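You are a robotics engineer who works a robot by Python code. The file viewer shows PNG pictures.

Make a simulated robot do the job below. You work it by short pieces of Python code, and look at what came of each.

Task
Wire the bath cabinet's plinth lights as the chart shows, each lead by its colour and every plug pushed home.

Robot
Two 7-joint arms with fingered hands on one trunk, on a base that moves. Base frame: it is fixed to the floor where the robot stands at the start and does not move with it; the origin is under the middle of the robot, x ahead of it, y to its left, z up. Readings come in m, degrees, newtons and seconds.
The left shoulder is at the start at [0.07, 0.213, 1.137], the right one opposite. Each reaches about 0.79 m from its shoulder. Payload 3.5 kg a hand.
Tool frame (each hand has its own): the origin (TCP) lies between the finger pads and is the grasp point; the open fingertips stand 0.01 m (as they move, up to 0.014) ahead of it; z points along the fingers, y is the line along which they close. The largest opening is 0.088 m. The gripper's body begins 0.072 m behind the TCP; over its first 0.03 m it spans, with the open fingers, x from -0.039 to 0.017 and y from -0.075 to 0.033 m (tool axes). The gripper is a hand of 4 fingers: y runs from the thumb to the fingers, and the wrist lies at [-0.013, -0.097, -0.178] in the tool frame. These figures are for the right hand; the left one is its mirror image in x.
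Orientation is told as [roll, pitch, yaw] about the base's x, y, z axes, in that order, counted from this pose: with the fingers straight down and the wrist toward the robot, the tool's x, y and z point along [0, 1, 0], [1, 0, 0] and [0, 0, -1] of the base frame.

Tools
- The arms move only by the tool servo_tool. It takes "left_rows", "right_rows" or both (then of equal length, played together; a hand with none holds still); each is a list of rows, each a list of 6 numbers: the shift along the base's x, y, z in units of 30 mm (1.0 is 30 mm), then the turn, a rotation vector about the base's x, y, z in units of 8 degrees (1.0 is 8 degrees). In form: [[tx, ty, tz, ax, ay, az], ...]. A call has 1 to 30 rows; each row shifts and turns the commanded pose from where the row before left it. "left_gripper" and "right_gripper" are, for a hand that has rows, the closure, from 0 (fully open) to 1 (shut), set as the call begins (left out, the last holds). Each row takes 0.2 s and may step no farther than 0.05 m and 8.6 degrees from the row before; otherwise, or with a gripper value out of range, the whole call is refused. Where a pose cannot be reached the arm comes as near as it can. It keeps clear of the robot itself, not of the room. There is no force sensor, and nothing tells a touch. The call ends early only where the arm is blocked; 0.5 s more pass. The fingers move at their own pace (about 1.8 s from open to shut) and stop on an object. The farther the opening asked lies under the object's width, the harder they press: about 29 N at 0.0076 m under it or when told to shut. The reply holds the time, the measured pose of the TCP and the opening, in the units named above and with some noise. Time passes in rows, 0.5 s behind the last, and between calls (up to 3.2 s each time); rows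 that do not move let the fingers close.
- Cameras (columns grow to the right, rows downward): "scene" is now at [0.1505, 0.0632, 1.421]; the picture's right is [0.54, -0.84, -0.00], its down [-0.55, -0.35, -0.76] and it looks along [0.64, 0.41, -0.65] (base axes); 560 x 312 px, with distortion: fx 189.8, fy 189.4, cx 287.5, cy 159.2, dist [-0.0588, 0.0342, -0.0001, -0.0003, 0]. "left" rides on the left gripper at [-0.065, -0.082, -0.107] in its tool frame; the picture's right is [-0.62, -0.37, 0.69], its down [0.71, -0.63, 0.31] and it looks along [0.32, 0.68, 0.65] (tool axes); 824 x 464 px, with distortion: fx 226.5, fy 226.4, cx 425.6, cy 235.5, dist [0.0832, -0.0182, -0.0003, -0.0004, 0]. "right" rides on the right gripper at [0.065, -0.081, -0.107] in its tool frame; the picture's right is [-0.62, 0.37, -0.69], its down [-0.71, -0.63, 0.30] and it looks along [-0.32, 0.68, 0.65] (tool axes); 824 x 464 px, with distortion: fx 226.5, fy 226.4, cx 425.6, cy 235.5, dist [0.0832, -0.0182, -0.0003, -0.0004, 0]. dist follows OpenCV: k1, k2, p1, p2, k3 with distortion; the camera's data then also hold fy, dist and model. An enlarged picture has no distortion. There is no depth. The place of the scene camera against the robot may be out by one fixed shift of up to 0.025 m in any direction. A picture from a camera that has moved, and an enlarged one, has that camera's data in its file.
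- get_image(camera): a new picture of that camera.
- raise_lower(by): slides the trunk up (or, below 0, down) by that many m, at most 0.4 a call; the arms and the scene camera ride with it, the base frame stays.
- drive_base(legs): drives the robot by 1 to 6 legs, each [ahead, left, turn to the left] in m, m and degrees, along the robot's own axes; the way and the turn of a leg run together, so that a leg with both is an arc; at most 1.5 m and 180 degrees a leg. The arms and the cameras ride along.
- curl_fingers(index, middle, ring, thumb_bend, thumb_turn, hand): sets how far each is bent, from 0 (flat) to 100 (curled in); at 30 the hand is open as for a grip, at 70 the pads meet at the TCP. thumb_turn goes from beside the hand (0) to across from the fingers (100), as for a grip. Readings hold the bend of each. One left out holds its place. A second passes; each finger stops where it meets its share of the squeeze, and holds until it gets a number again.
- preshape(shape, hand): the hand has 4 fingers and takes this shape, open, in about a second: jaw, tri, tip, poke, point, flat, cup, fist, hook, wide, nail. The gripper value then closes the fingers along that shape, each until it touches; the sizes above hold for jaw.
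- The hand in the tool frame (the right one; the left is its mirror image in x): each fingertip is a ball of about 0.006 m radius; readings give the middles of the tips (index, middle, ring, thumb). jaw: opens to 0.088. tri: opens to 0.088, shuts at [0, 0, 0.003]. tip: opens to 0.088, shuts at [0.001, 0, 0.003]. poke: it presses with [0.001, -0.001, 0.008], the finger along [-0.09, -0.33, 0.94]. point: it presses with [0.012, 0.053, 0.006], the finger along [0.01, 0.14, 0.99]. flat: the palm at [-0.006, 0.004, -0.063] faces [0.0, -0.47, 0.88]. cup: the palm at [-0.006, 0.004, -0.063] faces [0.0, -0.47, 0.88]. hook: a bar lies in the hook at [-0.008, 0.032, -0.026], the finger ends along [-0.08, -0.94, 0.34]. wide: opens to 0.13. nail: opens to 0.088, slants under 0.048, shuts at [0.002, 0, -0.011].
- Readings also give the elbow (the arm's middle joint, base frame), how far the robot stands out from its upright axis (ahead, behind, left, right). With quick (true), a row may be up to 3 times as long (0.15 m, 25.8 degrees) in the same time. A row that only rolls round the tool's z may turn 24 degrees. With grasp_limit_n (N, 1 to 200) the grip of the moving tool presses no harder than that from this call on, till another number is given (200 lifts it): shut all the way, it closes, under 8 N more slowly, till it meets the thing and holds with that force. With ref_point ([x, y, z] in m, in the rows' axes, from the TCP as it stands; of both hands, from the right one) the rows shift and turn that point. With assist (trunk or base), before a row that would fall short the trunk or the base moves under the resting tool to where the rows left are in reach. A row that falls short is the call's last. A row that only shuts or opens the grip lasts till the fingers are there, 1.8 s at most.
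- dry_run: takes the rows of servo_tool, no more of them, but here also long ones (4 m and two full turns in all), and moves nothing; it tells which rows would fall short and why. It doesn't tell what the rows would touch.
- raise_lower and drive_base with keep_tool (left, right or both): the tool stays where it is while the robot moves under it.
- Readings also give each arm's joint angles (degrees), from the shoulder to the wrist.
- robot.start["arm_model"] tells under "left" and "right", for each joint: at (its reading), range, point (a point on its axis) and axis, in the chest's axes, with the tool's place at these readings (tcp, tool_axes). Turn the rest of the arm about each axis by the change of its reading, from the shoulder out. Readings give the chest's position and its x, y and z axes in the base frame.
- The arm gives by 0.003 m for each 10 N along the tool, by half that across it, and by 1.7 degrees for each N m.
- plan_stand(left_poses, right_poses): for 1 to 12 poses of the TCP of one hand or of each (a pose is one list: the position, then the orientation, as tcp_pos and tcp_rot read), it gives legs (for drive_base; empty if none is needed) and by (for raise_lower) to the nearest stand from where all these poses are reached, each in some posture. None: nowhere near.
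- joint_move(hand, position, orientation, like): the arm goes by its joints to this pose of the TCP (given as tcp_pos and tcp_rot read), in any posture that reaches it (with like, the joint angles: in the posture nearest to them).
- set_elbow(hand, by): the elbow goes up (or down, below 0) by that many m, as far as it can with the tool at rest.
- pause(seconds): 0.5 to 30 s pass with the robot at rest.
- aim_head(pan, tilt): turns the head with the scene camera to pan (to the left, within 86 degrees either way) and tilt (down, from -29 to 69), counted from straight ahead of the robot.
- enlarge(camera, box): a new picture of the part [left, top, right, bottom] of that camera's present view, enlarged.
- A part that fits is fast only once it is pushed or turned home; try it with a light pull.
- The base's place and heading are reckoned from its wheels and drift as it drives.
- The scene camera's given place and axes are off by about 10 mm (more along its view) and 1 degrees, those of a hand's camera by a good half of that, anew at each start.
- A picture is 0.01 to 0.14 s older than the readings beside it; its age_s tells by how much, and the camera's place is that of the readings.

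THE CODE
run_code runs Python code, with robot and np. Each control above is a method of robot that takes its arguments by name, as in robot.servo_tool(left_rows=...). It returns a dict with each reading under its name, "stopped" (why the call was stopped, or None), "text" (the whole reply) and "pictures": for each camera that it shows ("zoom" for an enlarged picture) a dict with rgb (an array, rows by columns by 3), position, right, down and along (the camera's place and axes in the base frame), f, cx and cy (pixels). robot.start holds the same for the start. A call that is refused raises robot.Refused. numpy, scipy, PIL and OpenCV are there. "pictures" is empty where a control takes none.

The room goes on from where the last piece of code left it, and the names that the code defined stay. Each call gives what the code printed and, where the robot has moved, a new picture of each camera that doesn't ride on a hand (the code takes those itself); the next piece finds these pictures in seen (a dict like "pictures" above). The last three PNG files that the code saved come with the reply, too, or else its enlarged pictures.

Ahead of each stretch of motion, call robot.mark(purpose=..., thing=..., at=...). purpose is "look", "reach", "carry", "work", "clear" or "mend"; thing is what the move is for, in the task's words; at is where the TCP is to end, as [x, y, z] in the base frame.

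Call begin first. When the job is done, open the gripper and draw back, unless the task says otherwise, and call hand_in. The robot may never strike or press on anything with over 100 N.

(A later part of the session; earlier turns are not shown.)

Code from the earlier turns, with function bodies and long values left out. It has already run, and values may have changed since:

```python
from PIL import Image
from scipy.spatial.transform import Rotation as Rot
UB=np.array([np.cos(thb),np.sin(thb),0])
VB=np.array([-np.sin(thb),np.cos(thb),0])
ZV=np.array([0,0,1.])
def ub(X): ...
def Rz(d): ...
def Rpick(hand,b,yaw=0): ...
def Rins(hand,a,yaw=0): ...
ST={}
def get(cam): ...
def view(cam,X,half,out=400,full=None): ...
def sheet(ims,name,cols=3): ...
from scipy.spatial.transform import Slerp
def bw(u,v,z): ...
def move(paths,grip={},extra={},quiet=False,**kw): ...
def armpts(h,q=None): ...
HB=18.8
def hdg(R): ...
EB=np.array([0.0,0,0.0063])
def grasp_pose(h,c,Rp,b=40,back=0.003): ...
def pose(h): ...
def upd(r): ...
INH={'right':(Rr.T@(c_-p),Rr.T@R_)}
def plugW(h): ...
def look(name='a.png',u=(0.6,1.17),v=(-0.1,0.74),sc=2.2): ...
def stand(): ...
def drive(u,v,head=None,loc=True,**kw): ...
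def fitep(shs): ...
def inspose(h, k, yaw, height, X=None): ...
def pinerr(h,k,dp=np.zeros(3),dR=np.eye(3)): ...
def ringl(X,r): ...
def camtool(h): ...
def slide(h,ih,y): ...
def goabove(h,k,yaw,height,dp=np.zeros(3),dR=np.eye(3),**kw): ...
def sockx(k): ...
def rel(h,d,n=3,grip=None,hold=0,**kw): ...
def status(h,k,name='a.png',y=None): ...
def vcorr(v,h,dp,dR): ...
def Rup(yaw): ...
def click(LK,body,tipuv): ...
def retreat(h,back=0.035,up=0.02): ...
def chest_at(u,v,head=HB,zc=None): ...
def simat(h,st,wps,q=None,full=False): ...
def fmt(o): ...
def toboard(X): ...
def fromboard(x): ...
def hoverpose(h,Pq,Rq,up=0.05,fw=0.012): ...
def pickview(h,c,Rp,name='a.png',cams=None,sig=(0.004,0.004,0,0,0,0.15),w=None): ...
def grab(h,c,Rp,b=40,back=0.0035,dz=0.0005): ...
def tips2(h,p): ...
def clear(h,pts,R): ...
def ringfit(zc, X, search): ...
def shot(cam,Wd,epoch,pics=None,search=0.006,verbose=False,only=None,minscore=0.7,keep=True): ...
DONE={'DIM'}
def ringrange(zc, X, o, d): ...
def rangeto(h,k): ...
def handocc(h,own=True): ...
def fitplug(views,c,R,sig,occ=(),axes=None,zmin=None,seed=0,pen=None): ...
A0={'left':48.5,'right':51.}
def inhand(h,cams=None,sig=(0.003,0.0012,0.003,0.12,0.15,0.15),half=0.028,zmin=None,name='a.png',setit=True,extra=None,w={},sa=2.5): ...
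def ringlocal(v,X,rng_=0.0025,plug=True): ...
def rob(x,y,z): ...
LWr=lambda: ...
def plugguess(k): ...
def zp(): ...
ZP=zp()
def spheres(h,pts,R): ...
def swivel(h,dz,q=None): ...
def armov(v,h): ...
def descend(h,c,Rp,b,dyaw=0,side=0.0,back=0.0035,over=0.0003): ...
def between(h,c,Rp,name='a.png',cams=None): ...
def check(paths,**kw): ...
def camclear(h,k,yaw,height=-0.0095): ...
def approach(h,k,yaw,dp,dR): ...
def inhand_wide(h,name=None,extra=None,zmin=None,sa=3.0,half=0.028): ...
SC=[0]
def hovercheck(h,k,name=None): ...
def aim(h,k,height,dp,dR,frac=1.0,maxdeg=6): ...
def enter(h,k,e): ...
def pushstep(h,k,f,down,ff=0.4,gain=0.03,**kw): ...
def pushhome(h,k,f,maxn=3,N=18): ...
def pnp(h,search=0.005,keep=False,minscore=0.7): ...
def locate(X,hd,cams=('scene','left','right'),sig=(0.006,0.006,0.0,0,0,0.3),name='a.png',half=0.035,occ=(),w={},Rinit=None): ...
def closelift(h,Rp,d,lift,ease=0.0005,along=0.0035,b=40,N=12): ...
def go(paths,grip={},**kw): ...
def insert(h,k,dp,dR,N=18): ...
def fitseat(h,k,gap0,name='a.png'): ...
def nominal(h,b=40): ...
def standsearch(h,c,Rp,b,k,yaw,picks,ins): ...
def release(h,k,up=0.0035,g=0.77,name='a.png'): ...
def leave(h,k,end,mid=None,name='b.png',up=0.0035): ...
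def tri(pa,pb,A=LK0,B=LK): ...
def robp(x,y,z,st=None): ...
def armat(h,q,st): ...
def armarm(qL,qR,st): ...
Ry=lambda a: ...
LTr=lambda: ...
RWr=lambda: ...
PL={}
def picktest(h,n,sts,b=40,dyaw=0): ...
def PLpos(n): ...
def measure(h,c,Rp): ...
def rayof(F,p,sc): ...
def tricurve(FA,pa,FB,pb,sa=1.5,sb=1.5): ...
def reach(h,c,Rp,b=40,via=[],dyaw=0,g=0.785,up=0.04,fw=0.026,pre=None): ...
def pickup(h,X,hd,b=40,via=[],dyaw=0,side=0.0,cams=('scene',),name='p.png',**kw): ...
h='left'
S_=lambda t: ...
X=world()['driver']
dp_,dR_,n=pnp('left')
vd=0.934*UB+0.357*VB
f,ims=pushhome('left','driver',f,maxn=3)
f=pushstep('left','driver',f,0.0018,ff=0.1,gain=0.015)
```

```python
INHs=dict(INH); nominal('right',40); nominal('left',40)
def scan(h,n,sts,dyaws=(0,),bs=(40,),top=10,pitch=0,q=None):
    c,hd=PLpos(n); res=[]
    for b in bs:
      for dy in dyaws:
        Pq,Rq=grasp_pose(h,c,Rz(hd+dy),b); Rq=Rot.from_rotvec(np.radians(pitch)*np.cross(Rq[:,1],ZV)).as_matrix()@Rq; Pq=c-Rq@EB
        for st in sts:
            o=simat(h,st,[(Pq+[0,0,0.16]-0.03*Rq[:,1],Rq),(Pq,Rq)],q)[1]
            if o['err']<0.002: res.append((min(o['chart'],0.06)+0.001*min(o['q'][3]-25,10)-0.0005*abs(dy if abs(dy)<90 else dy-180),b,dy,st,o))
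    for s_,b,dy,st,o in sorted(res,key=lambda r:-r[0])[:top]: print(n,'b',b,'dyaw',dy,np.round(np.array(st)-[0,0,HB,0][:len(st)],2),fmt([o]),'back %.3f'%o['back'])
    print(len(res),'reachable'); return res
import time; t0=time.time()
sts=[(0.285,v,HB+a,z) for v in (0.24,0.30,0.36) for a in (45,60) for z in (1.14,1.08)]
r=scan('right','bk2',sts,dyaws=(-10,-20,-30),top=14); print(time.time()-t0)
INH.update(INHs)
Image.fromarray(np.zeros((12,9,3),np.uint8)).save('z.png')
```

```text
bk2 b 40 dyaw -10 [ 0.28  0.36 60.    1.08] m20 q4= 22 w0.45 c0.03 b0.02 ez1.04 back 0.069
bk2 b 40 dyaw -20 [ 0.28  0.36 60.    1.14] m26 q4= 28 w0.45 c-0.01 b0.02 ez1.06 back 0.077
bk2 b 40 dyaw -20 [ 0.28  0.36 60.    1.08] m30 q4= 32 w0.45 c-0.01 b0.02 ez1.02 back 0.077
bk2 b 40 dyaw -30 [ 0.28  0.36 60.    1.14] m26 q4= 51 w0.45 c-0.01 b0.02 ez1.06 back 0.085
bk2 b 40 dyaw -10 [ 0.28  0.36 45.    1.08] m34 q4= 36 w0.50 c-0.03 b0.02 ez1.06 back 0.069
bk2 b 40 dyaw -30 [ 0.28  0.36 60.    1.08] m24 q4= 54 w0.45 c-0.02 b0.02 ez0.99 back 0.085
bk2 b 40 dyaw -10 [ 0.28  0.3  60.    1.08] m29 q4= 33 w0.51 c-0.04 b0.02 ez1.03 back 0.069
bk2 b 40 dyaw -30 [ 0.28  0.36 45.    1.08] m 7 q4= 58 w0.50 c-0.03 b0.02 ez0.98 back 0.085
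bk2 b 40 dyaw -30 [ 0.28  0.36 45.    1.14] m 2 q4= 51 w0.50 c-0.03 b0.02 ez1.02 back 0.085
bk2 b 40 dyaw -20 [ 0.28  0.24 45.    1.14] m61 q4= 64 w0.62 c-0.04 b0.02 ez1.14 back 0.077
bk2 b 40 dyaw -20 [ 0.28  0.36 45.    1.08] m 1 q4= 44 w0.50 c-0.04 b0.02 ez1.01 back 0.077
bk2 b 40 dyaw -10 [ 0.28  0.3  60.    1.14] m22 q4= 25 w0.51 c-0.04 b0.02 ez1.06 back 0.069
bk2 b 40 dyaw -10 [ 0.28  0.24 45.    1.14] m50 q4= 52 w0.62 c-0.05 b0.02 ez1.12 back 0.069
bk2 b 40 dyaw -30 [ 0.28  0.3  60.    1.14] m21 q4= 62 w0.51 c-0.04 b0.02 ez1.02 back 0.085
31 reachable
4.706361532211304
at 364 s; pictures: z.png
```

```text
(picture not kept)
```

```python
nominal('right',40); nominal('left',40); qT=np.array([153.6,-8.3,19.5,59.7,-1.4,-55.5,-3.2])
sts=[(0.285,v,HB-a,z) for v in (0.05,0.12,0.2,0.28) for a in (20,30,40) for z in (1.14,)]
r=scan('left','bk2',sts,dyaws=(180,170),top=8,q=qT)
sts=[(0.285,v,HB+a,z) for v in (0.42,0.46) for a in (25,32,40) for z in (1.14,1.09)]
r=scan('right','bk1',sts,dyaws=(0,-10,-20),top=12)
sts=[(0.285,v,HB+a,z) for v in (0.24,0.30,0.36) for a in (35,45,60) for z in (1.14,1.09)]
r=scan('right','org',sts,dyaws=(-10,-20,-30),top=12)
sts=[(0.285,v,HB-a,z) for v in (0.16,0.24,0.32) for a in (35,45,60) for z in (1.14,1.09)]
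r=scan('left','org',sts,dyaws=(190,200,210),top=8,q=qT)
INH.update(INHs)
Image.fromarray(np.zeros((13,9,3),np.uint8)).save('z.png')
```

```text
bk2 b 40 dyaw 180 [  0.28   0.05 -30.     1.14] m46 q4= 48 w0.44 c0.19 b0.02 ez1.12 back 0.073
bk2 b 40 dyaw 180 [  0.28   0.05 -40.     1.14] m56 q4= 58 w0.44 c0.19 b0.02 ez1.14 back 0.073
bk2 b 40 dyaw 180 [  0.28   0.12 -30.     1.14] m48 q4= 50 w0.42 c0.19 b0.02 ez1.13 back 0.073
bk2 b 40 dyaw 180 [  0.28   0.12 -40.     1.14] m59 q4= 61 w0.41 c0.19 b0.02 ez1.15 back 0.073
bk2 b 40 dyaw 180 [  0.28   0.2  -30.     1.14] m44 q4= 46 w0.39 c0.19 b0.02 ez1.12 back 0.073
bk2 b 40 dyaw 180 [  0.28   0.2  -40.     1.14] m58 q4= 60 w0.39 c0.19 b0.02 ez1.15 back 0.073
bk2 b 40 dyaw 180 [  0.28   0.28 -40.     1.14] m50 q4= 52 w0.36 c0.19 b0.02 ez1.14 back 0.073
bk2 b 40 dyaw 170 [  0.28   0.05 -40.     1.14] m42 q4= 44 w0.43 c0.19 b0.02 ez1.11 back 0.066
17 reachable
bk1 b 40 dyaw 0 [ 0.28  0.46 40.    1.09] m43 q4= 45 w0.17 c0.25 b0.02 ez1.06 back 0.074
bk1 b 40 dyaw 0 [ 0.28  0.46 40.    1.14] m32 q4= 34 w0.17 c0.26 b0.02 ez1.08 back 0.074
bk1 b 40 dyaw 0 [ 0.28  0.42 40.    1.09] m30 q4= 32 w0.17 c0.25 b0.02 ez1.05 back 0.074
bk1 b 40 dyaw -10 [ 0.28  0.42 40.    1.09] m39 q4= 41 w0.15 c0.27 b0.02 ez1.06 back 0.082
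bk1 b 40 dyaw -10 [ 0.28  0.46 40.    1.14] m42 q4= 44 w0.15 c0.27 b0.02 ez1.09 back 0.082
bk1 b 40 dyaw -10 [ 0.28  0.46 40.    1.09] m50 q4= 52 w0.15 c0.27 b0.02 ez1.07 back 0.082
bk1 b 40 dyaw -10 [ 0.28  0.46 32.    1.09] m30 q4= 32 w0.15 c0.28 b0.02 ez1.05 back 0.082
bk1 b 40 dyaw -20 [ 0.28  0.42 40.    1.09] m41 q4= 43 w0.13 c0.29 b0.02 ez1.07 back 0.090
bk1 b 40 dyaw -20 [ 0.28  0.46 32.    1.09] m34 q4= 36 w0.13 c0.30 b0.02 ez1.06 back 0.090
bk1 b 40 dyaw -20 [ 0.28  0.46 40.    1.14] m45 q4= 47 w0.13 c0.30 b0.02 ez1.10 back 0.090
bk1 b 40 dyaw -20 [ 0.28  0.46 40.    1.09] m52 q4= 54 w0.13 c0.29 b0.02 ez1.08 back 0.090
bk1 b 40 dyaw -10 [ 0.28  0.42 40.    1.14] m27 q4= 29 w0.15 c0.27 b0.02 ez1.07 back 0.082
18 reachable
org b 40 dyaw -10 [ 0.28  0.36 60.    1.09] m 1 q4= 31 w0.45 c0.08 b0.02 ez1.05 back 0.006
org b 40 dyaw -20 [ 0.28  0.36 60.    1.09] m 3 q4= 39 w0.45 c0.07 b0.02 ez1.00 back 0.014
org b 40 dyaw -20 [ 0.28  0.36 60.    1.14] m 1 q4= 34 w0.45 c0.07 b0.02 ez1.05 back 0.014
org b 40 dyaw -20 [ 0.28  0.36 45.    1.14] m33 q4= 35 w0.50 c0.06 b0.02 ez1.09 back 0.014
org b 40 dyaw -30 [ 0.28  0.36 60.    1.14] m 3 q4= 47 w0.45 c0.07 b0.02 ez1.01 back 0.022
org b 40 dyaw -30 [ 0.28  0.36 60.    1.09] m10 q4= 54 w0.45 c0.07 b0.02 ez0.98 back 0.022
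org b 40 dyaw -30 [ 0.28  0.36 35.    1.14] m33 q4= 35 w0.51 c0.06 b0.02 ez1.08 back 0.022
org b 40 dyaw -30 [ 0.28  0.36 45.    1.14] m45 q4= 47 w0.50 c0.06 b0.02 ez1.11 back 0.022
org b 40 dyaw -10 [ 0.28  0.36 45.    1.09] m27 q4= 29 w0.50 c0.05 b0.02 ez1.05 back 0.006
org b 40 dyaw -20 [ 0.28  0.36 35.    1.09] m32 q4= 34 w0.53 c0.04 b0.02 ez1.05 back 0.014
org b 40 dyaw -30 [ 0.28  0.36 35.    1.09] m43 q4= 45 w0.51 c0.05 b0.02 ez1.07 back 0.022
org b 40 dyaw -20 [ 0.28  0.36 45.    1.09] m44 q4= 46 w0.50 c0.04 b0.02 ez1.08 back 0.014
44 reachable
org b 40 dyaw 190 [  0.28   0.24 -45.     1.09] m40 q4= 42 w0.33 c0.31 b0.02 ez1.09 back 0.007
org b 40 dyaw 190 [  0.28   0.24 -60.     1.09] m 1 q4= 47 w0.33 c0.30 b0.02 ez1.03 back 0.007
org b 40 dyaw 190 [  0.28   0.32 -45.     1.09] m39 q4= 41 w0.30 c0.32 b0.02 ez1.09 back 0.007
org b 40 dyaw 190 [  0.28   0.32 -60.     1.09] m53 q4= 55 w0.26 c0.32 b0.02 ez1.10 back 0.007
org b 40 dyaw 190 [  0.28   0.16 -60.     1.09] m11 q4= 35 w0.37 c0.23 b0.02 ez1.04 back 0.007
org b 40 dyaw 190 [  0.28   0.16 -45.     1.09] m31 q4= 33 w0.37 c0.26 b0.02 ez1.06 back 0.007
org b 40 dyaw 200 [  0.28   0.16 -35.     1.09] m37 q4= 39 w0.38 c0.27 b0.02 ez1.08 back 0.015
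org b 40 dyaw 200 [  0.28   0.16 -45.     1.14] m37 q4= 39 w0.37 c0.25 b0.02 ez1.11 back 0.015
45 reachable
at 364 s; pictures: z.png
```

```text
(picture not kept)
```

```python
h='left'; k='driver'
f=release(h,k,name='b.png'); assert f['gap']<0.0011; DONE.add(k)
rt=retreat(h,0.04,0.025); endp=(robp(0.56,0.27,1.13),Rpick('left',10,HB+5))
go({h:[rt,(rt[0]+[0,0,0.075]+0.01*UB,rt[1]),(rt[0]+[0,0,0.17]+0.06*UB-0.02*VB,Rins('left',20,HB-18)),endp]})
LK=look('p.png')
```

```text
pnp 2 [-1.3  0.2  1.5] driver gap 0.5 mm lean [-2.  -0.5] tcp [-4.5  1.  13.3] inh [0.9 3.6 1.4] score 0.70 ring 0.44 [ 0.1 -0.1 -0.1] 1.008
left n 19 err 0.0001 margin 3 end q [162.   8. -12.  98. -12. -27.   2.] {'wall': 0.106, 'back': 0.4, 'chart': 0.522, 'board': 0.027}
arm-arm 0.31 | every row is in reach | OK
at 370 s; pictures: scene, b.png, p.png
```

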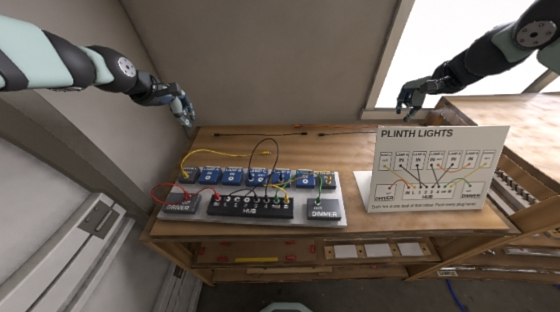

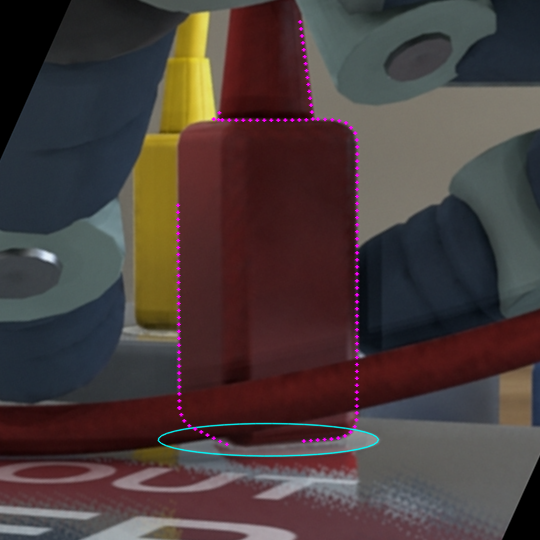

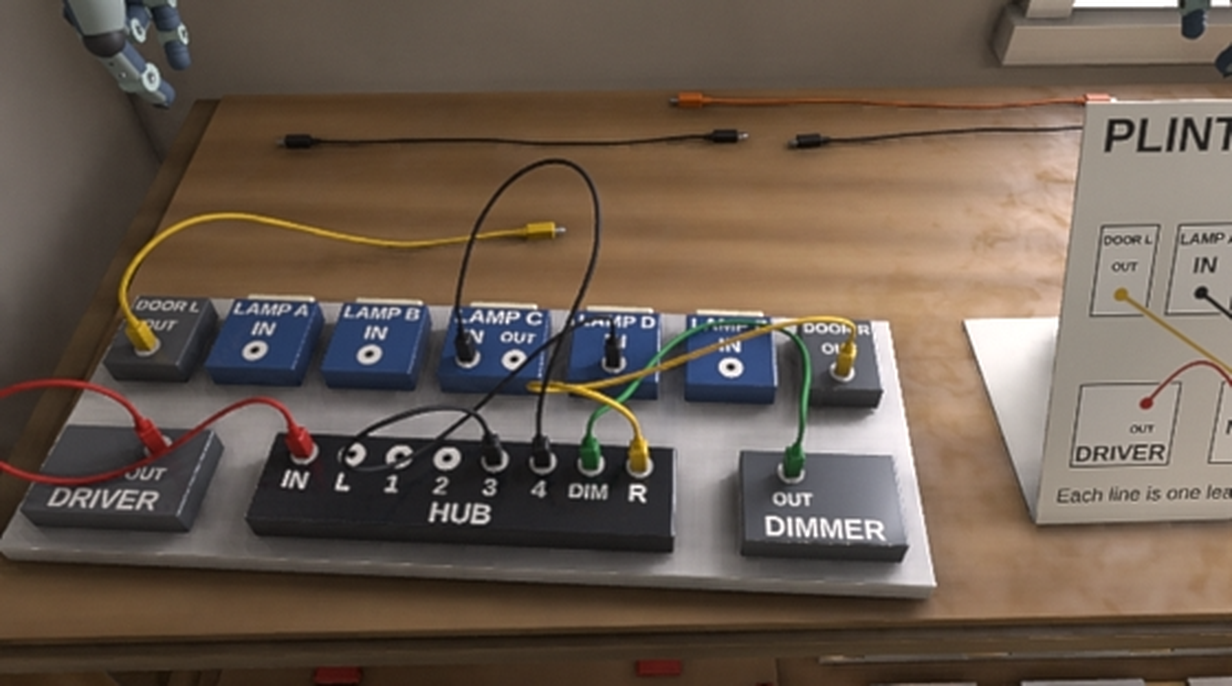

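```python
v=view('scene',bw(0.72,-0.19,0.94),0.24,900); sheet([v],'c.png',1)
X,hd=click(LK,(808,141),(787,145)); c_,R_=locate(X,HB+98,('scene',),name=None); PL['bk2']=(toboard(c_),hdg(R_))
robot.mark(purpose='reach',thing='black lead (back right), to draw it out from behind the chart',at=c_.tolist())
drive(0.282,0.19,HB-32)
X,hd=PLpos('bk2')
out=pickup('left',X,hd,40,dyaw=180,cams=())
print(out and out[1])
```

```text
plug [1.0846 0.1335 0.8168] heading vs bench 97.8 pitch 0.0 roll 0.0 score 0.51 ['scene']
stand [  0.283   0.186 -13.6  ] 372.2
reloc {'scene': 3, 'left': 0, 'right': 0} shift [-1.51  8.51  0.    0.17]
left n 14 err 0.0002 margin 10 end q [ 95.  32.   7.  51. -18.   2.  26.] {'wall': 0.411, 'back': 0.073, 'chart': 0.17, 'board': 0.018}
arm-arm 0.31 | every row is in reach | OK
plug [1.0864 0.1362 0.8168] heading vs bench 97.8 pitch 0.0 roll 0.0 score 0.55 ['left']
plug [1.0907 0.1461 0.8168] heading vs bench 97.1 pitch 0.0 roll 0.0 score 0.24 ['left']
plug [1.0864 0.1362 0.8168] heading vs bench 97.9 pitch 0.0 roll 0.0 score 0.55 ['left']
plug [1.087  0.1362 0.8159] heading vs bench 98.0 pitch 0.0 roll 0.0 score 0.55 ['left']
left rows 6 err mm [ 0.8 -1.   2.3] deg [-0.1  0.1 -0. ] w 0.019 q [96.8, 31.1, 6.7, 53.5, -16.8, 3.0, 25.7] elbow [0.76 0.32 1.14]
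plug [1.0854 0.1356 0.8183] heading vs bench 98.7 pitch 0.0 roll 0.0 score 0.54 ['left']
plug centre from pinch: along -2.6 side 1.6 up 0.0 tcp above plug z 6.3
[-0.0026  0.0016  0.    ]
at 377 s; pictures: scene, c.png, a.png, p.png
```

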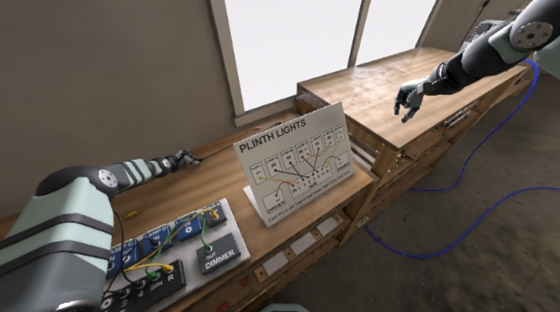

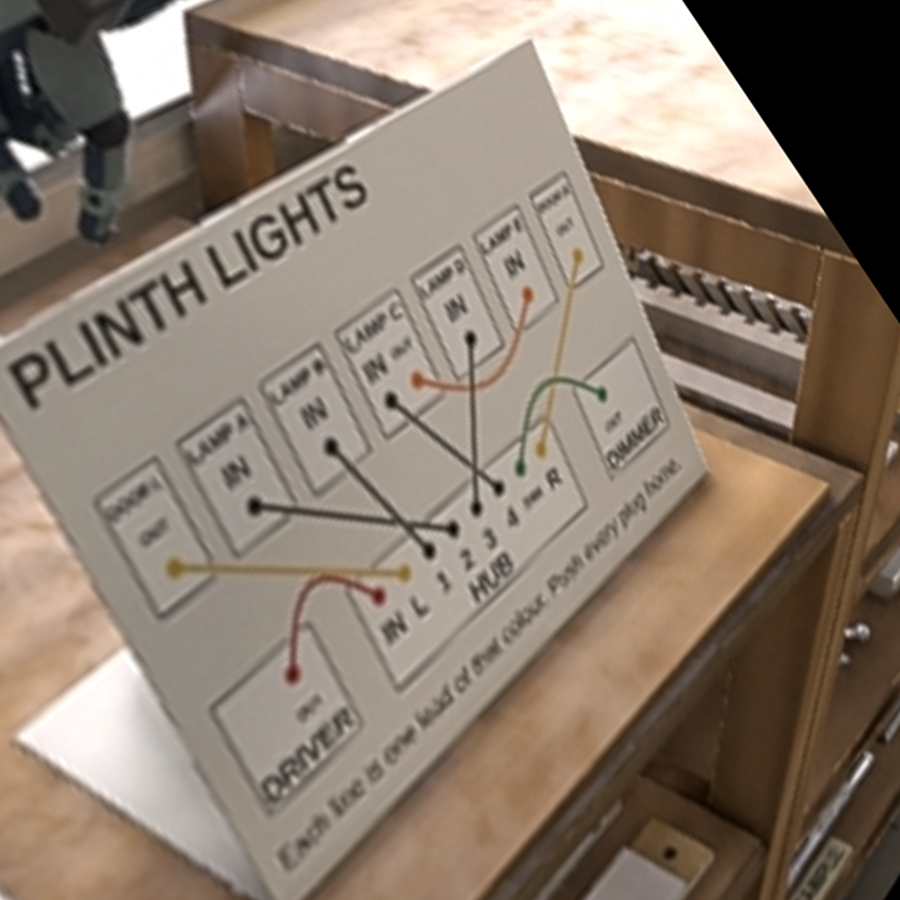

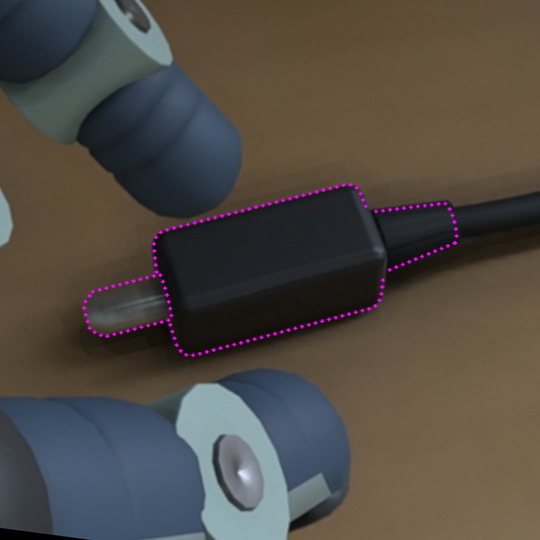

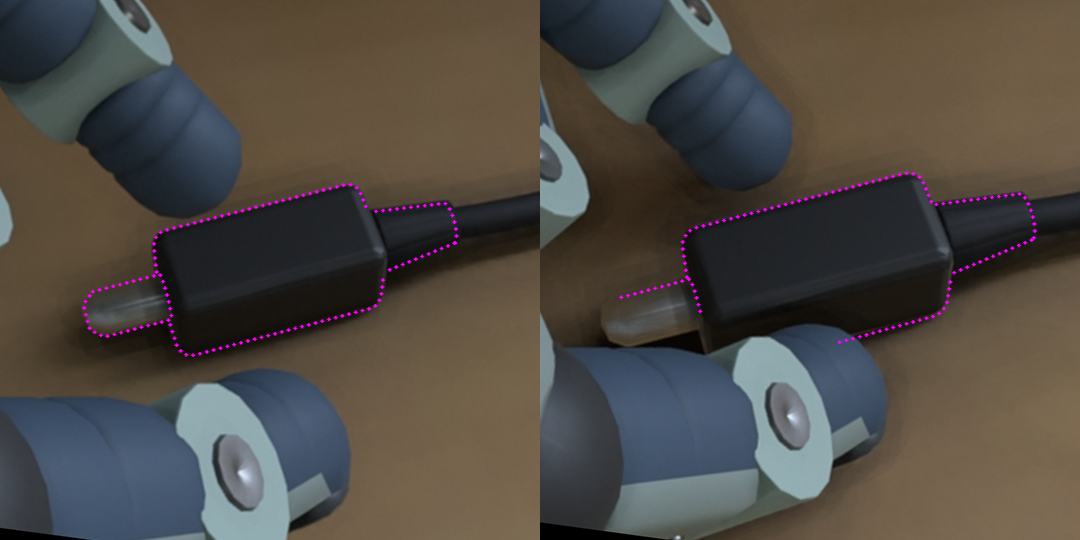

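```python
R3_,d=out
robot.mark(purpose='carry',thing='black lead (back right), drawn out from behind the chart',at=bw(0.995,0.42,ZP+0.005).tolist())
rel('left',R3_[:,1]*0.001-R3_[:,0]*0.001-0.0012*ZV,1,grip=1.0,hold=1,grasp_limit_n=12)
p,Rr=pose('left'); zg=p[2]
move({'left':[(p+0.012*ZV-0.003*UB,Rr,1.5),(p+0.022*ZV+0.03*VB-0.035*UB,Rr)]},vmax=0.025)
p,Rr=pose('left'); v=view('left',p+Rr@EB,0.035,540); sheet([v],'p.png',1); print(ST['left_width'],zg-ZP)
Pd=bw(0.995,0.42,zg+0.0003); Rd=Rpick('left',40,HB)
path={'left':[(bw(1.02,0.25,zg+0.025),Rpick('left',40,HB+4)),(Pd+0.014*ZV-0.02*VB,Rd),(Pd,Rd,2)]}; check(path,vmax=0.03)
```

```text
left rows 5 err mm [ 0.9 -1.5  2.4] deg [ 0.   0.  -0.1] w 0.0085 q [109.5, 35.7, 0.6, 72.8, -18.5, 9.9, 19.4] elbow [0.75 0.35 1.2 ]
0.0085 0.004173991132648491
left n 13 err 0.0002 margin 36 end q [104.  66.  -9.  58. -48. -14.   2.] {'wall': 0.192, 'back': 0.111, 'chart': 0.229, 'board': 0.018}
arm-arm 0.31 | every row is in reach | OK
at 380 s; pictures: scene, p.png
```

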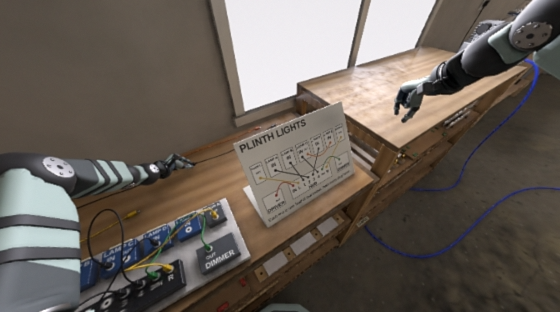

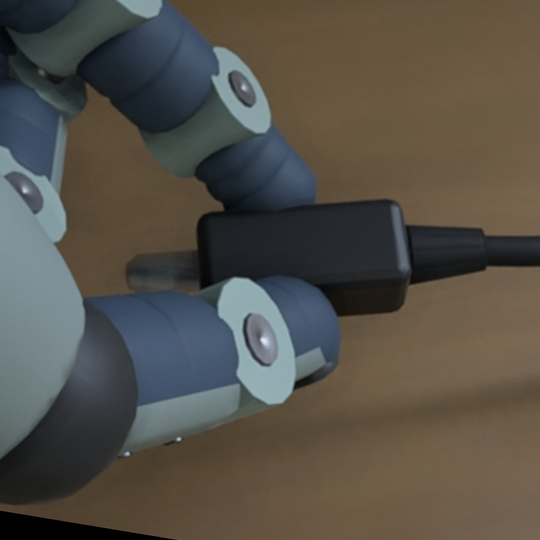

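```python
path={'left':[(bw(1.02,0.25,zg+0.06),Rpick('left',40,HB+4)),(bw(1.0,0.36,zg+0.045),Rd),(Pd+0.012*ZV-0.008*VB,Rd),(Pd+0.0005*ZV,Rd,2)]}; go(path,vmax=0.03)
p,Rr=pose('left'); v=view('left',p+Rr@EB,0.035,540); sheet([v],'p.png',1); print(ST['left_width'],p[2]-ZP)
f_=get('left'); Image.fromarray(f_['rgb']).resize((1236,696),Image.LANCZOS).save('b.png')
```

```text
left n 13 err 0.0002 margin 39 end q [105.  68.  -7.  59. -45. -16.  -1.] {'wall': 0.193, 'back': 0.111, 'chart': 0.227, 'board': 0.019}
arm-arm 0.31 | every row is in reach | OK
0.0086 0.00495123413081211
at 384 s; pictures: scene, p.png, b.png
```

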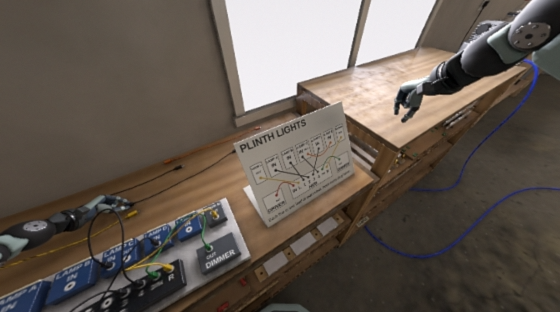

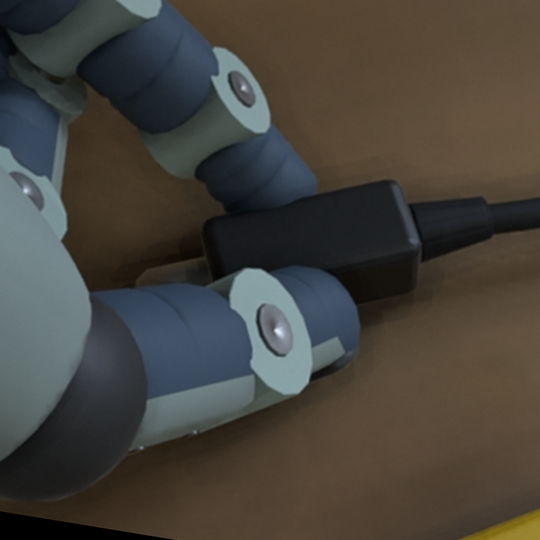

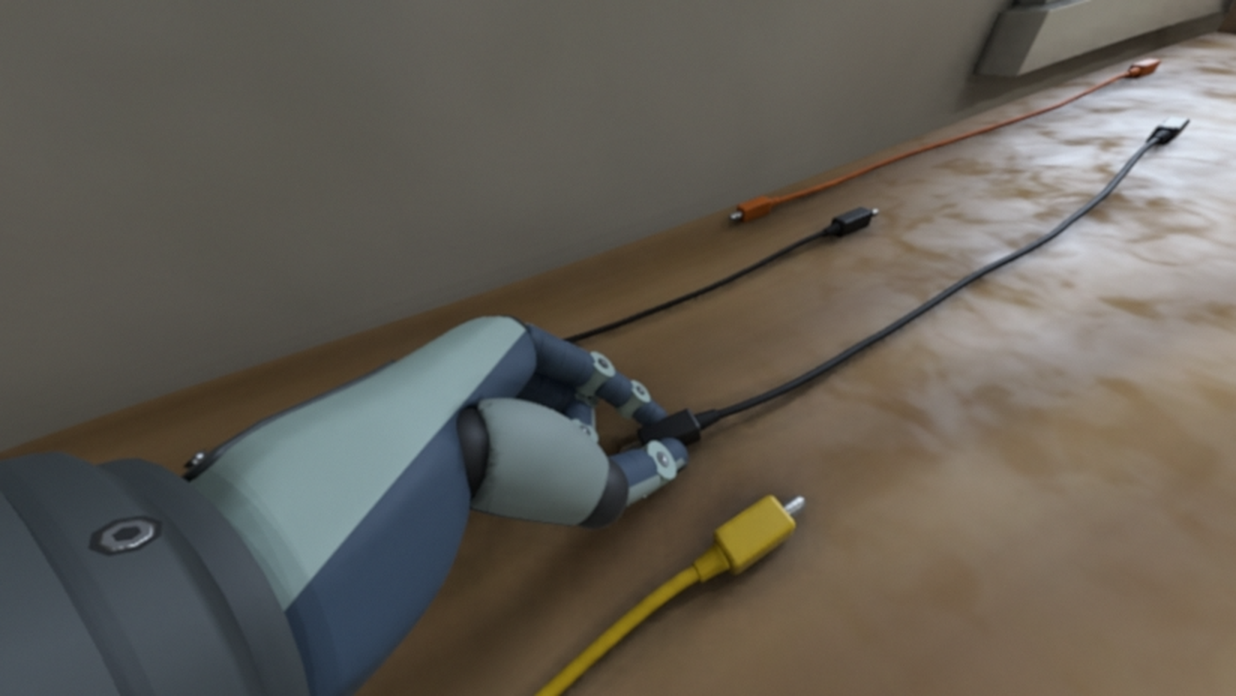

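```python
p,Rr=pose('left'); Xp=p+Rr@EB-0.002*VB; Xp[2]=ZP; PL['bk2']=(toboard(Xp),HB+90)
standsearch('right',Xp,Rz(HB+90),40,'B',80,[(0.28,0.36,HB+10),(0.28,0.40,HB+10),(0.27,0.38,HB+15),(0.26,0.40,HB+18),(0.28,0.42,HB+5)],[None])
for yaw in (72,80,87): print(camclear('right','B',yaw))
Image.fromarray(np.zeros((14,9,3),np.uint8)).save('z.png')
```

```text
(0.28, 0.36, 28.8) m42 q4= 48 w0.42 c0.09 b0.02 ez1.08
     None m17 q4=109 w0.25 c0.09 b0.09 ez1.28 | m12 q4=104 w0.25 c0.27 b0.02 ez1.23
(0.28, 0.4, 28.8) m48 q4= 52 w0.42 c0.10 b0.02 ez1.08
     None m25 q4=117 w0.25 c0.11 b0.09 ez1.28 | m21 q4=112 w0.25 c0.26 b0.02 ez1.23
(0.27, 0.38, 33.8) m52 q4= 55 w0.42 c0.09 b0.02 ez1.09
     None m27 q4=116 w0.25 c0.10 b0.09 ez1.27 | m23 q4=111 w0.25 c0.26 b0.02 ez1.22
(0.26, 0.4, 36.8) m54 q4= 56 w0.42 c0.10 b0.02 ez1.09
     None m23 q4=121 w0.25 c0.11 b0.09 ez1.27 | m28 q4=116 w0.25 c0.25 b0.02 ez1.22
(0.28, 0.42, 23.8) m40 q4= 43 w0.42 c0.12 b0.02 ez1.07
     None m24 q4=116 w0.25 c0.13 b0.09 ez1.28 | m20 q4=111 w0.25 c0.27 b0.02 ez1.23
yaw 72 cam (board) [-0.101  0.052  0.041] clear 0.025 plugs 0.066
yaw 80 cam (board) [-0.093  0.031  0.041] clear 0.024 plugs 0.047
yaw 87 cam (board) [-0.084  0.014  0.041] clear 0.024 plugs 0.030
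at 384 s; pictures: z.png
```

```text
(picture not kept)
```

```python
robot.mark(purpose='clear',thing='black lead (back right)',at=bw(0.86,0.58,1.23).tolist())
rel('left',0.0005*ZV,1,grip=0.785,hold=1)
go({'left':[(p+0.035*ZV,Rr,1.5),(p+0.17*ZV+0.06*VB-0.02*UB,Rpick('left',25,HB-5)),(bw(0.86,0.58,1.23),Rpick('left',0,HB-15))]})
robot.mark(purpose='reach',thing='black lead, plug for LAMP B IN',at=Xp.tolist())
drive(0.275,0.39,HB+10,keep_tool='left'); print(ub(pose('left')[0]),ST['left_joint angles'],clear('left',armpts('left'),pose('left')[1]))
LK=look('p.png')
```

```text
left n 17 err 0.0027 margin 1 end q [169.  31. -94.  55. -83. -41.  10.] {'wall': 0.122, 'back': 0.159, 'chart': 0.385, 'board': 0.026}
arm-arm 0.31 | every row is in reach | OK
stand [ 0.273  0.394 29.1  ] 396.7
reloc {'scene': 6, 'left': 4, 'right': 1} shift [ 2.29 -8.58  0.   -0.1 ]
[0.8578 0.5823 1.2308] [139.1, -12.5, -37.7, 37.1, -76.9, -33.6, 47.8] {'wall': np.float64(0.10419023111928355), 'back': np.float64(0.2980500076095314), 'chart': np.float64(0.5733130962146225), 'board': np.float64(0.35704660535647337)}
at 397 s; pictures: scene, p.png
```

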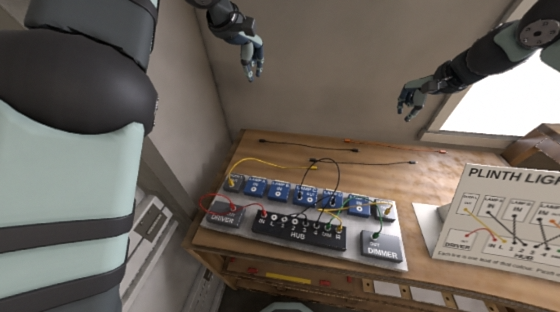

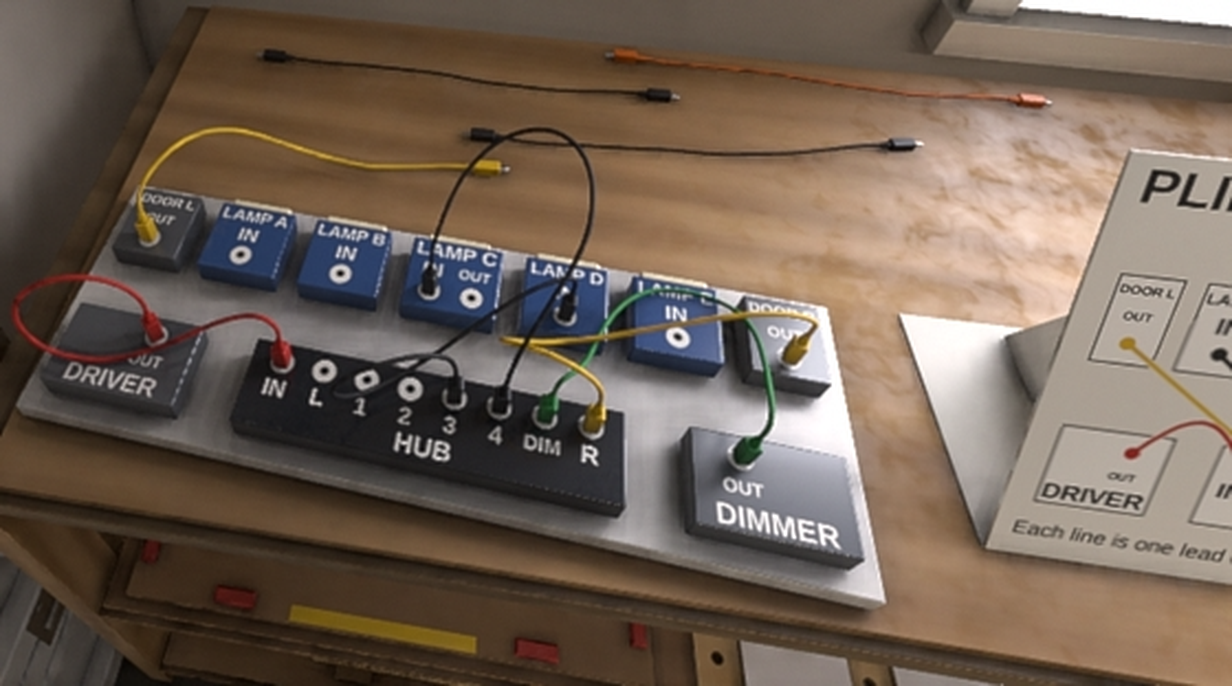

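```python
X,hd=click(LK,(483,135),(463,133))
out=pickup('right',X+0.003*VB,HB+90,40,via=[(bw(0.95,0.33,1.07),Rpick('right',25,HB+8))],cams=())
print(out and out[1])
```

```text
right n 16 err 0.0002 margin 17 end q [ 80.  23.  71.  50.  13.  -5. -30.] {'wall': 0.417, 'back': 0.159, 'chart': 0.088, 'board': 0.018}
arm-arm 0.216 | every row is in reach | OK
plug [0.9917 0.412  0.8168] heading vs bench 91.4 pitch 0.0 roll 0.0 score 0.63 ['right']
plug [0.9934 0.4127 0.8142] heading vs bench 91.6 pitch 0.0 roll 0.0 score 0.63 ['right']
right rows 6 err mm [2.2 2.7 1.5] deg [0.2 0.  0. ] w 0.0198 q [79.8, 23.7, 70.0, 49.8, 12.4, -6.4, -30.8] elbow [0.67 0.15 1.08]
plug [0.9936 0.4123 0.8148] heading vs bench 91.8 pitch 0.0 roll 0.0 score 0.61 ['right']
plug centre from pinch: along 1.6 side 2.0 up -1.9 tcp above plug z 4.7
[ 0.0016  0.002  -0.0019]
at 402 s; pictures: scene, a.png, p.png
```

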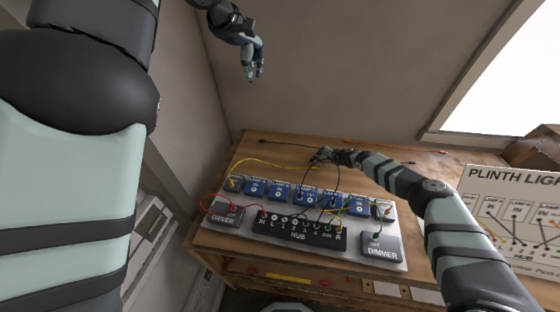

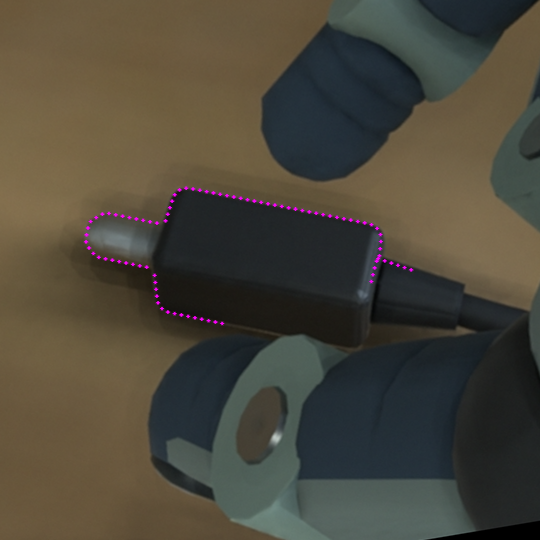

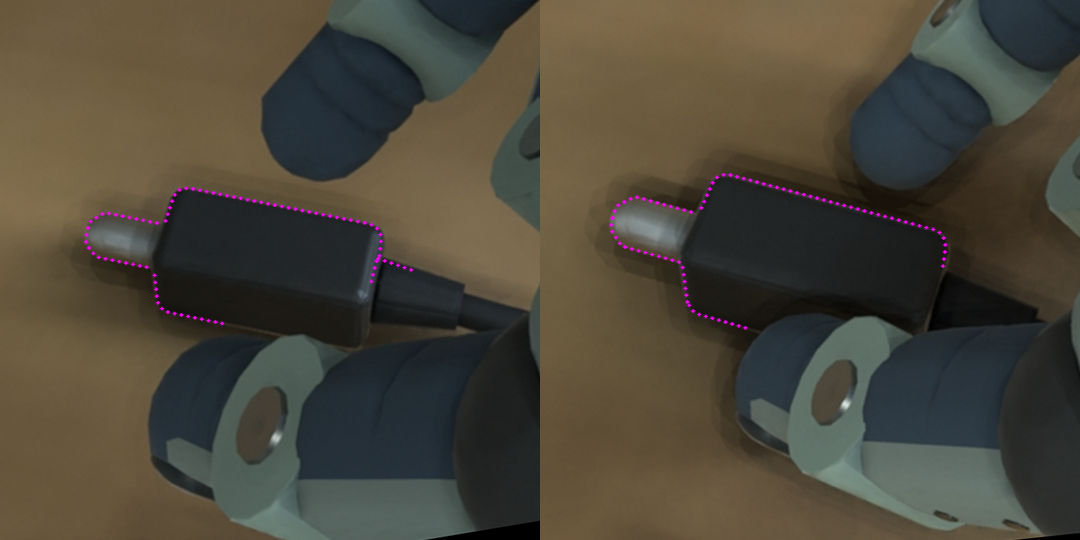

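```python
def closelift(h,Rp,d,lift,ease=0.0005,along=0.0035,b=40,N=12,side=0.7):
    rel(h,Rp[:,0]*(d[0]-along)*(abs(d[0]-along)>0.001)+Rp[:,1]*d[1]*side*(abs(d[1])>0.001)+ease*ZV,1,grip=1.0,hold=1,grasp_limit_n=N)
    p,Rr=pose(h); R_in=Rr.T@Rp; INH[h]=(EB+R_in[:,0]*along,R_in); A0[h]=90-b
    move({h:[(p+[0,0,0.015],Rr,1.5),(p+lift,Rr)]},vmax=0.025,quiet=True)
    ih=inhand_wide(h,name='a.png',sa=4); d=ih[1][:,0]; A0[h]=0.5*A0[h]+0.5*np.degrees(np.arctan2(abs(d[0]),d[2]))
    return SC[0]>0.5 and ih[1][:,2]@(ih[0]-EB)>-0.0025
R3_,d=out; nominal('right',40)
robot.mark(purpose='carry',thing='black lead, plug for LAMP B IN',at=inspose('right','B',70,0.03)[0].tolist())
ok=closelift('right',R3_,d,0.045*ZV+0.04*VB,ease=-0.0012); print(ok,ST['right_width'])
Xc=bw(0.68,0.45,0.89); VL=view('left',Xc,0.10,700); VS=view('scene',Xc,0.10,700); sheet([VL,VS],'p.png',2)
for yaw in (50,58,65,72):
    o2=simat('right',tuple(stand()),[(bw(0.85,0.55,1.03),Rins('right',10,HB+40)),inspose('right','B',yaw,0.06),inspose('right','B',yaw,-0.015)]); print(yaw,fmt(o2[1:]),o2[-1]['q'].round(),camclear('right','B',yaw))
```

```text
right in hand c [1.  0.1 8.5] a 48.9 ytilt 1.1 roll -2.7 up -1.0 along 2.2 score 0.66
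True 0.0061
50 m 1 q4= 97 w0.23 c0.31 b0.10 ez1.27 | m 1 q4= 89 w0.22 c0.34 b0.02 ez1.19 [105. -22.  55.  89.  79.  36. -29.] yaw 50 cam (board) [-0.106  0.112  0.044] clear 0.028 plugs 0.042
58 m 4 q4=104 w0.24 c0.31 b0.10 ez1.29 | m 1 q4= 98 w0.24 c0.35 b0.02 ez1.22 [112. -22.  49.  98.  66.  37. -31.] yaw 58 cam (board) [-0.107  0.09   0.044] clear 0.028 plugs 0.049
65 m 9 q4=109 w0.24 c0.31 b0.10 ez1.29 | m 3 q4=103 w0.25 c0.35 b0.02 ez1.24 [115. -20.  46. 103.  57.  41. -37.] yaw 65 cam (board) [-0.105  0.071  0.044] clear 0.027 plugs 0.057
72 m14 q4=113 w0.24 c0.31 b0.10 ez1.30 | m 9 q4=108 w0.26 c0.33 b0.02 ez1.24 [115. -14.  45. 108.  48.  46. -49.] yaw 72 cam (board) [-0.101  0.052  0.044] clear 0.027 plugs 0.066
at 405 s; pictures: scene, a.png, p.png
```

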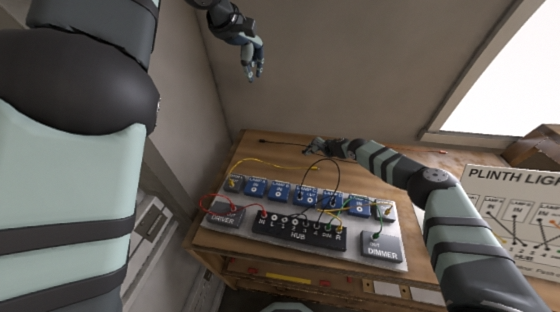

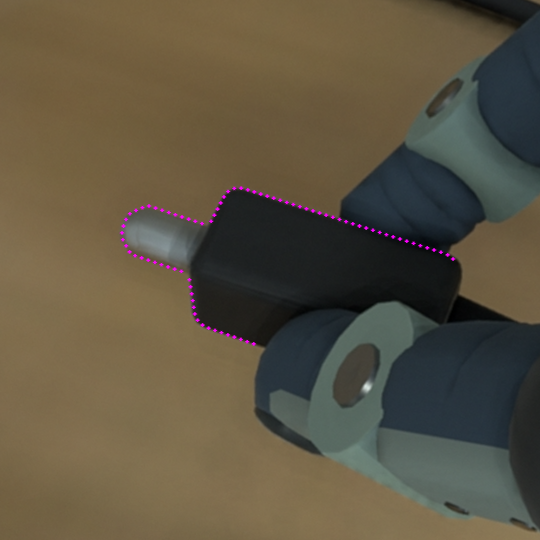

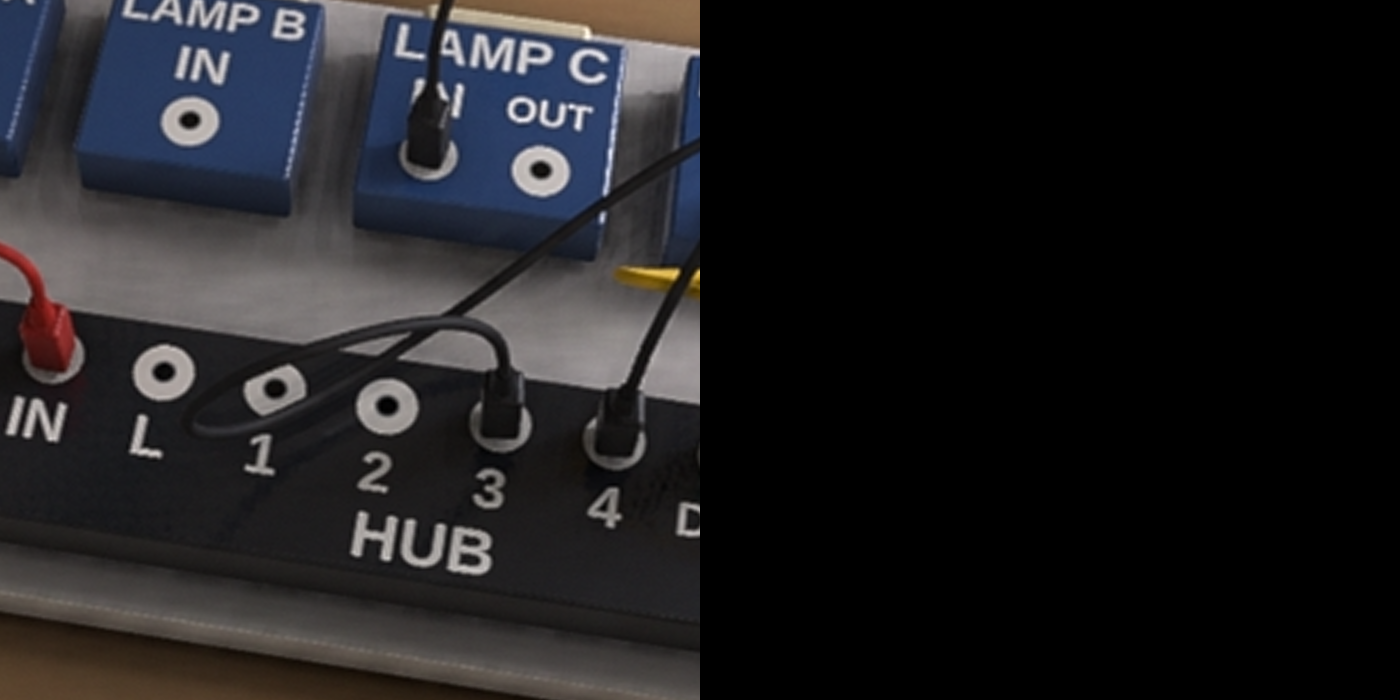

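```python
h='right'; k='B'; yaw=76
p,Rr=pose(h); Pi,Ri=inspose(h,k,yaw,0.016)
sl=Slerp([0,1],Rot.from_matrix([Rr,Ri])); S_=lambda t: sl(t).as_matrix()
path={h:[(bw(0.975,0.555,0.90),S_(0.12)),(bw(0.88,0.555,0.99),S_(0.62)),(Pi+0.055*UB+0.015*VB+0.04*ZV,Ri),(Pi+0.04*UB+0.006*VB+0.003*ZV,Ri,1.3),(Pi,Ri,1.6)]}
if check(path):
    move(path)
    dp,dR,e=hovercheck(h,k,'p.png'); f_=get(h); Image.fromarray(f_['rgb']).resize((1236,696),Image.LANCZOS).save('b.png')
```

```text
right n 25 err 0.0001 margin 14 end q [120.  -9.  48. 113.  44.  45. -55.] {'wall': 0.237, 'back': 0.16, 'chart': 0.127, 'board': 0.052}
arm-arm 0.112 | every row is in reach | OK
right rows 25 err mm [ 1.   0.3 -1.3] deg [0.2 0.1 0.3] w 0.0035 q [119.7, -7.7, 48.4, 113.5, 43.7, 46.1, -56.5] elbow [0.63 0.3  1.27]
pnp 4 [ 0.1 -2.  -0.2] ring 0.87 [-0.  0. -0.] 1.016
right in hand c [ 2.4 -0.1  8.3] a 52.7 ytilt 0.4 roll -1.3 up -0.2 along 3.1 score 0.68
B pin tip - socket (u,v,z) mm [-2.2 -1.7 13.6] tilt [-4.   0.4]
at 411 s; pictures: scene, p.png, b.png
```

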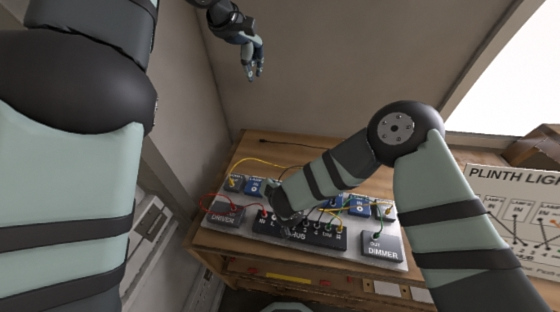

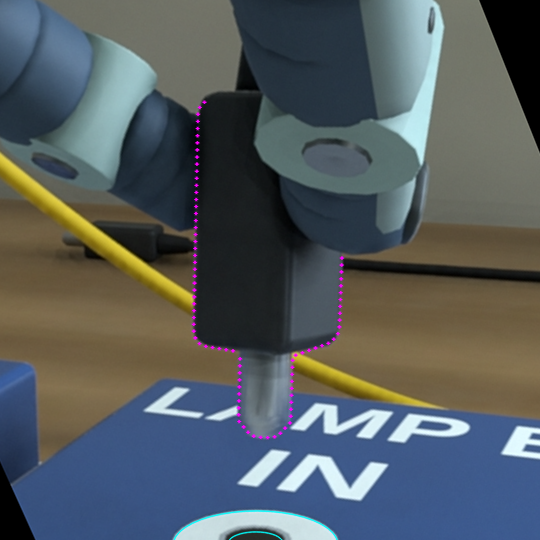

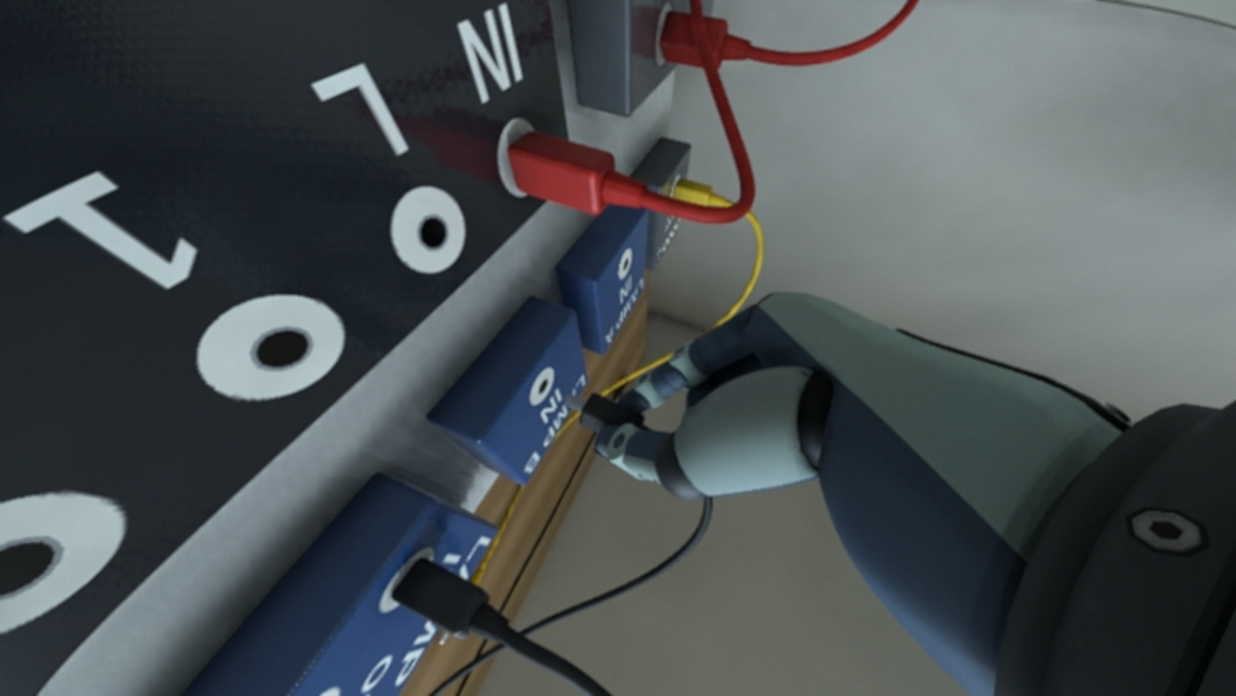

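```python
f=insert('right','B',dp,dR); print(f and {a:f[a] for a in('gap','lean','score')},ST['right_width'])
```

```text
pnp 4 [ 0.4 -1.4 -0.4] ring 0.85 [-0.1  0.  -0.1] 1.016
right in hand c [ 2.5 -0.1  8.4] a 52.3 ytilt 0.7 roll -1.5 up -0.1 along 3.3 score 0.64
B pin tip - socket (u,v,z) mm [0.9 0.1 4.7] tilt [-0.4  0.2]
pnp 4 [ 0.8 -0.6  1.3] B gap 8.8 mm lean [1.3 1.7] tcp [-5.8  1.6 27.4] inh [0.7 0.8 8.4] score 0.66 ring 0.83 [-0.  -0.  -0.1] 1.012
{'gap': np.float64(0.008842384436267947), 'lean': array([0.012 , 0.0356, 0.    ]), 'score': 0.66} 0.0048
at 413 s; pictures: scene, a.png
```

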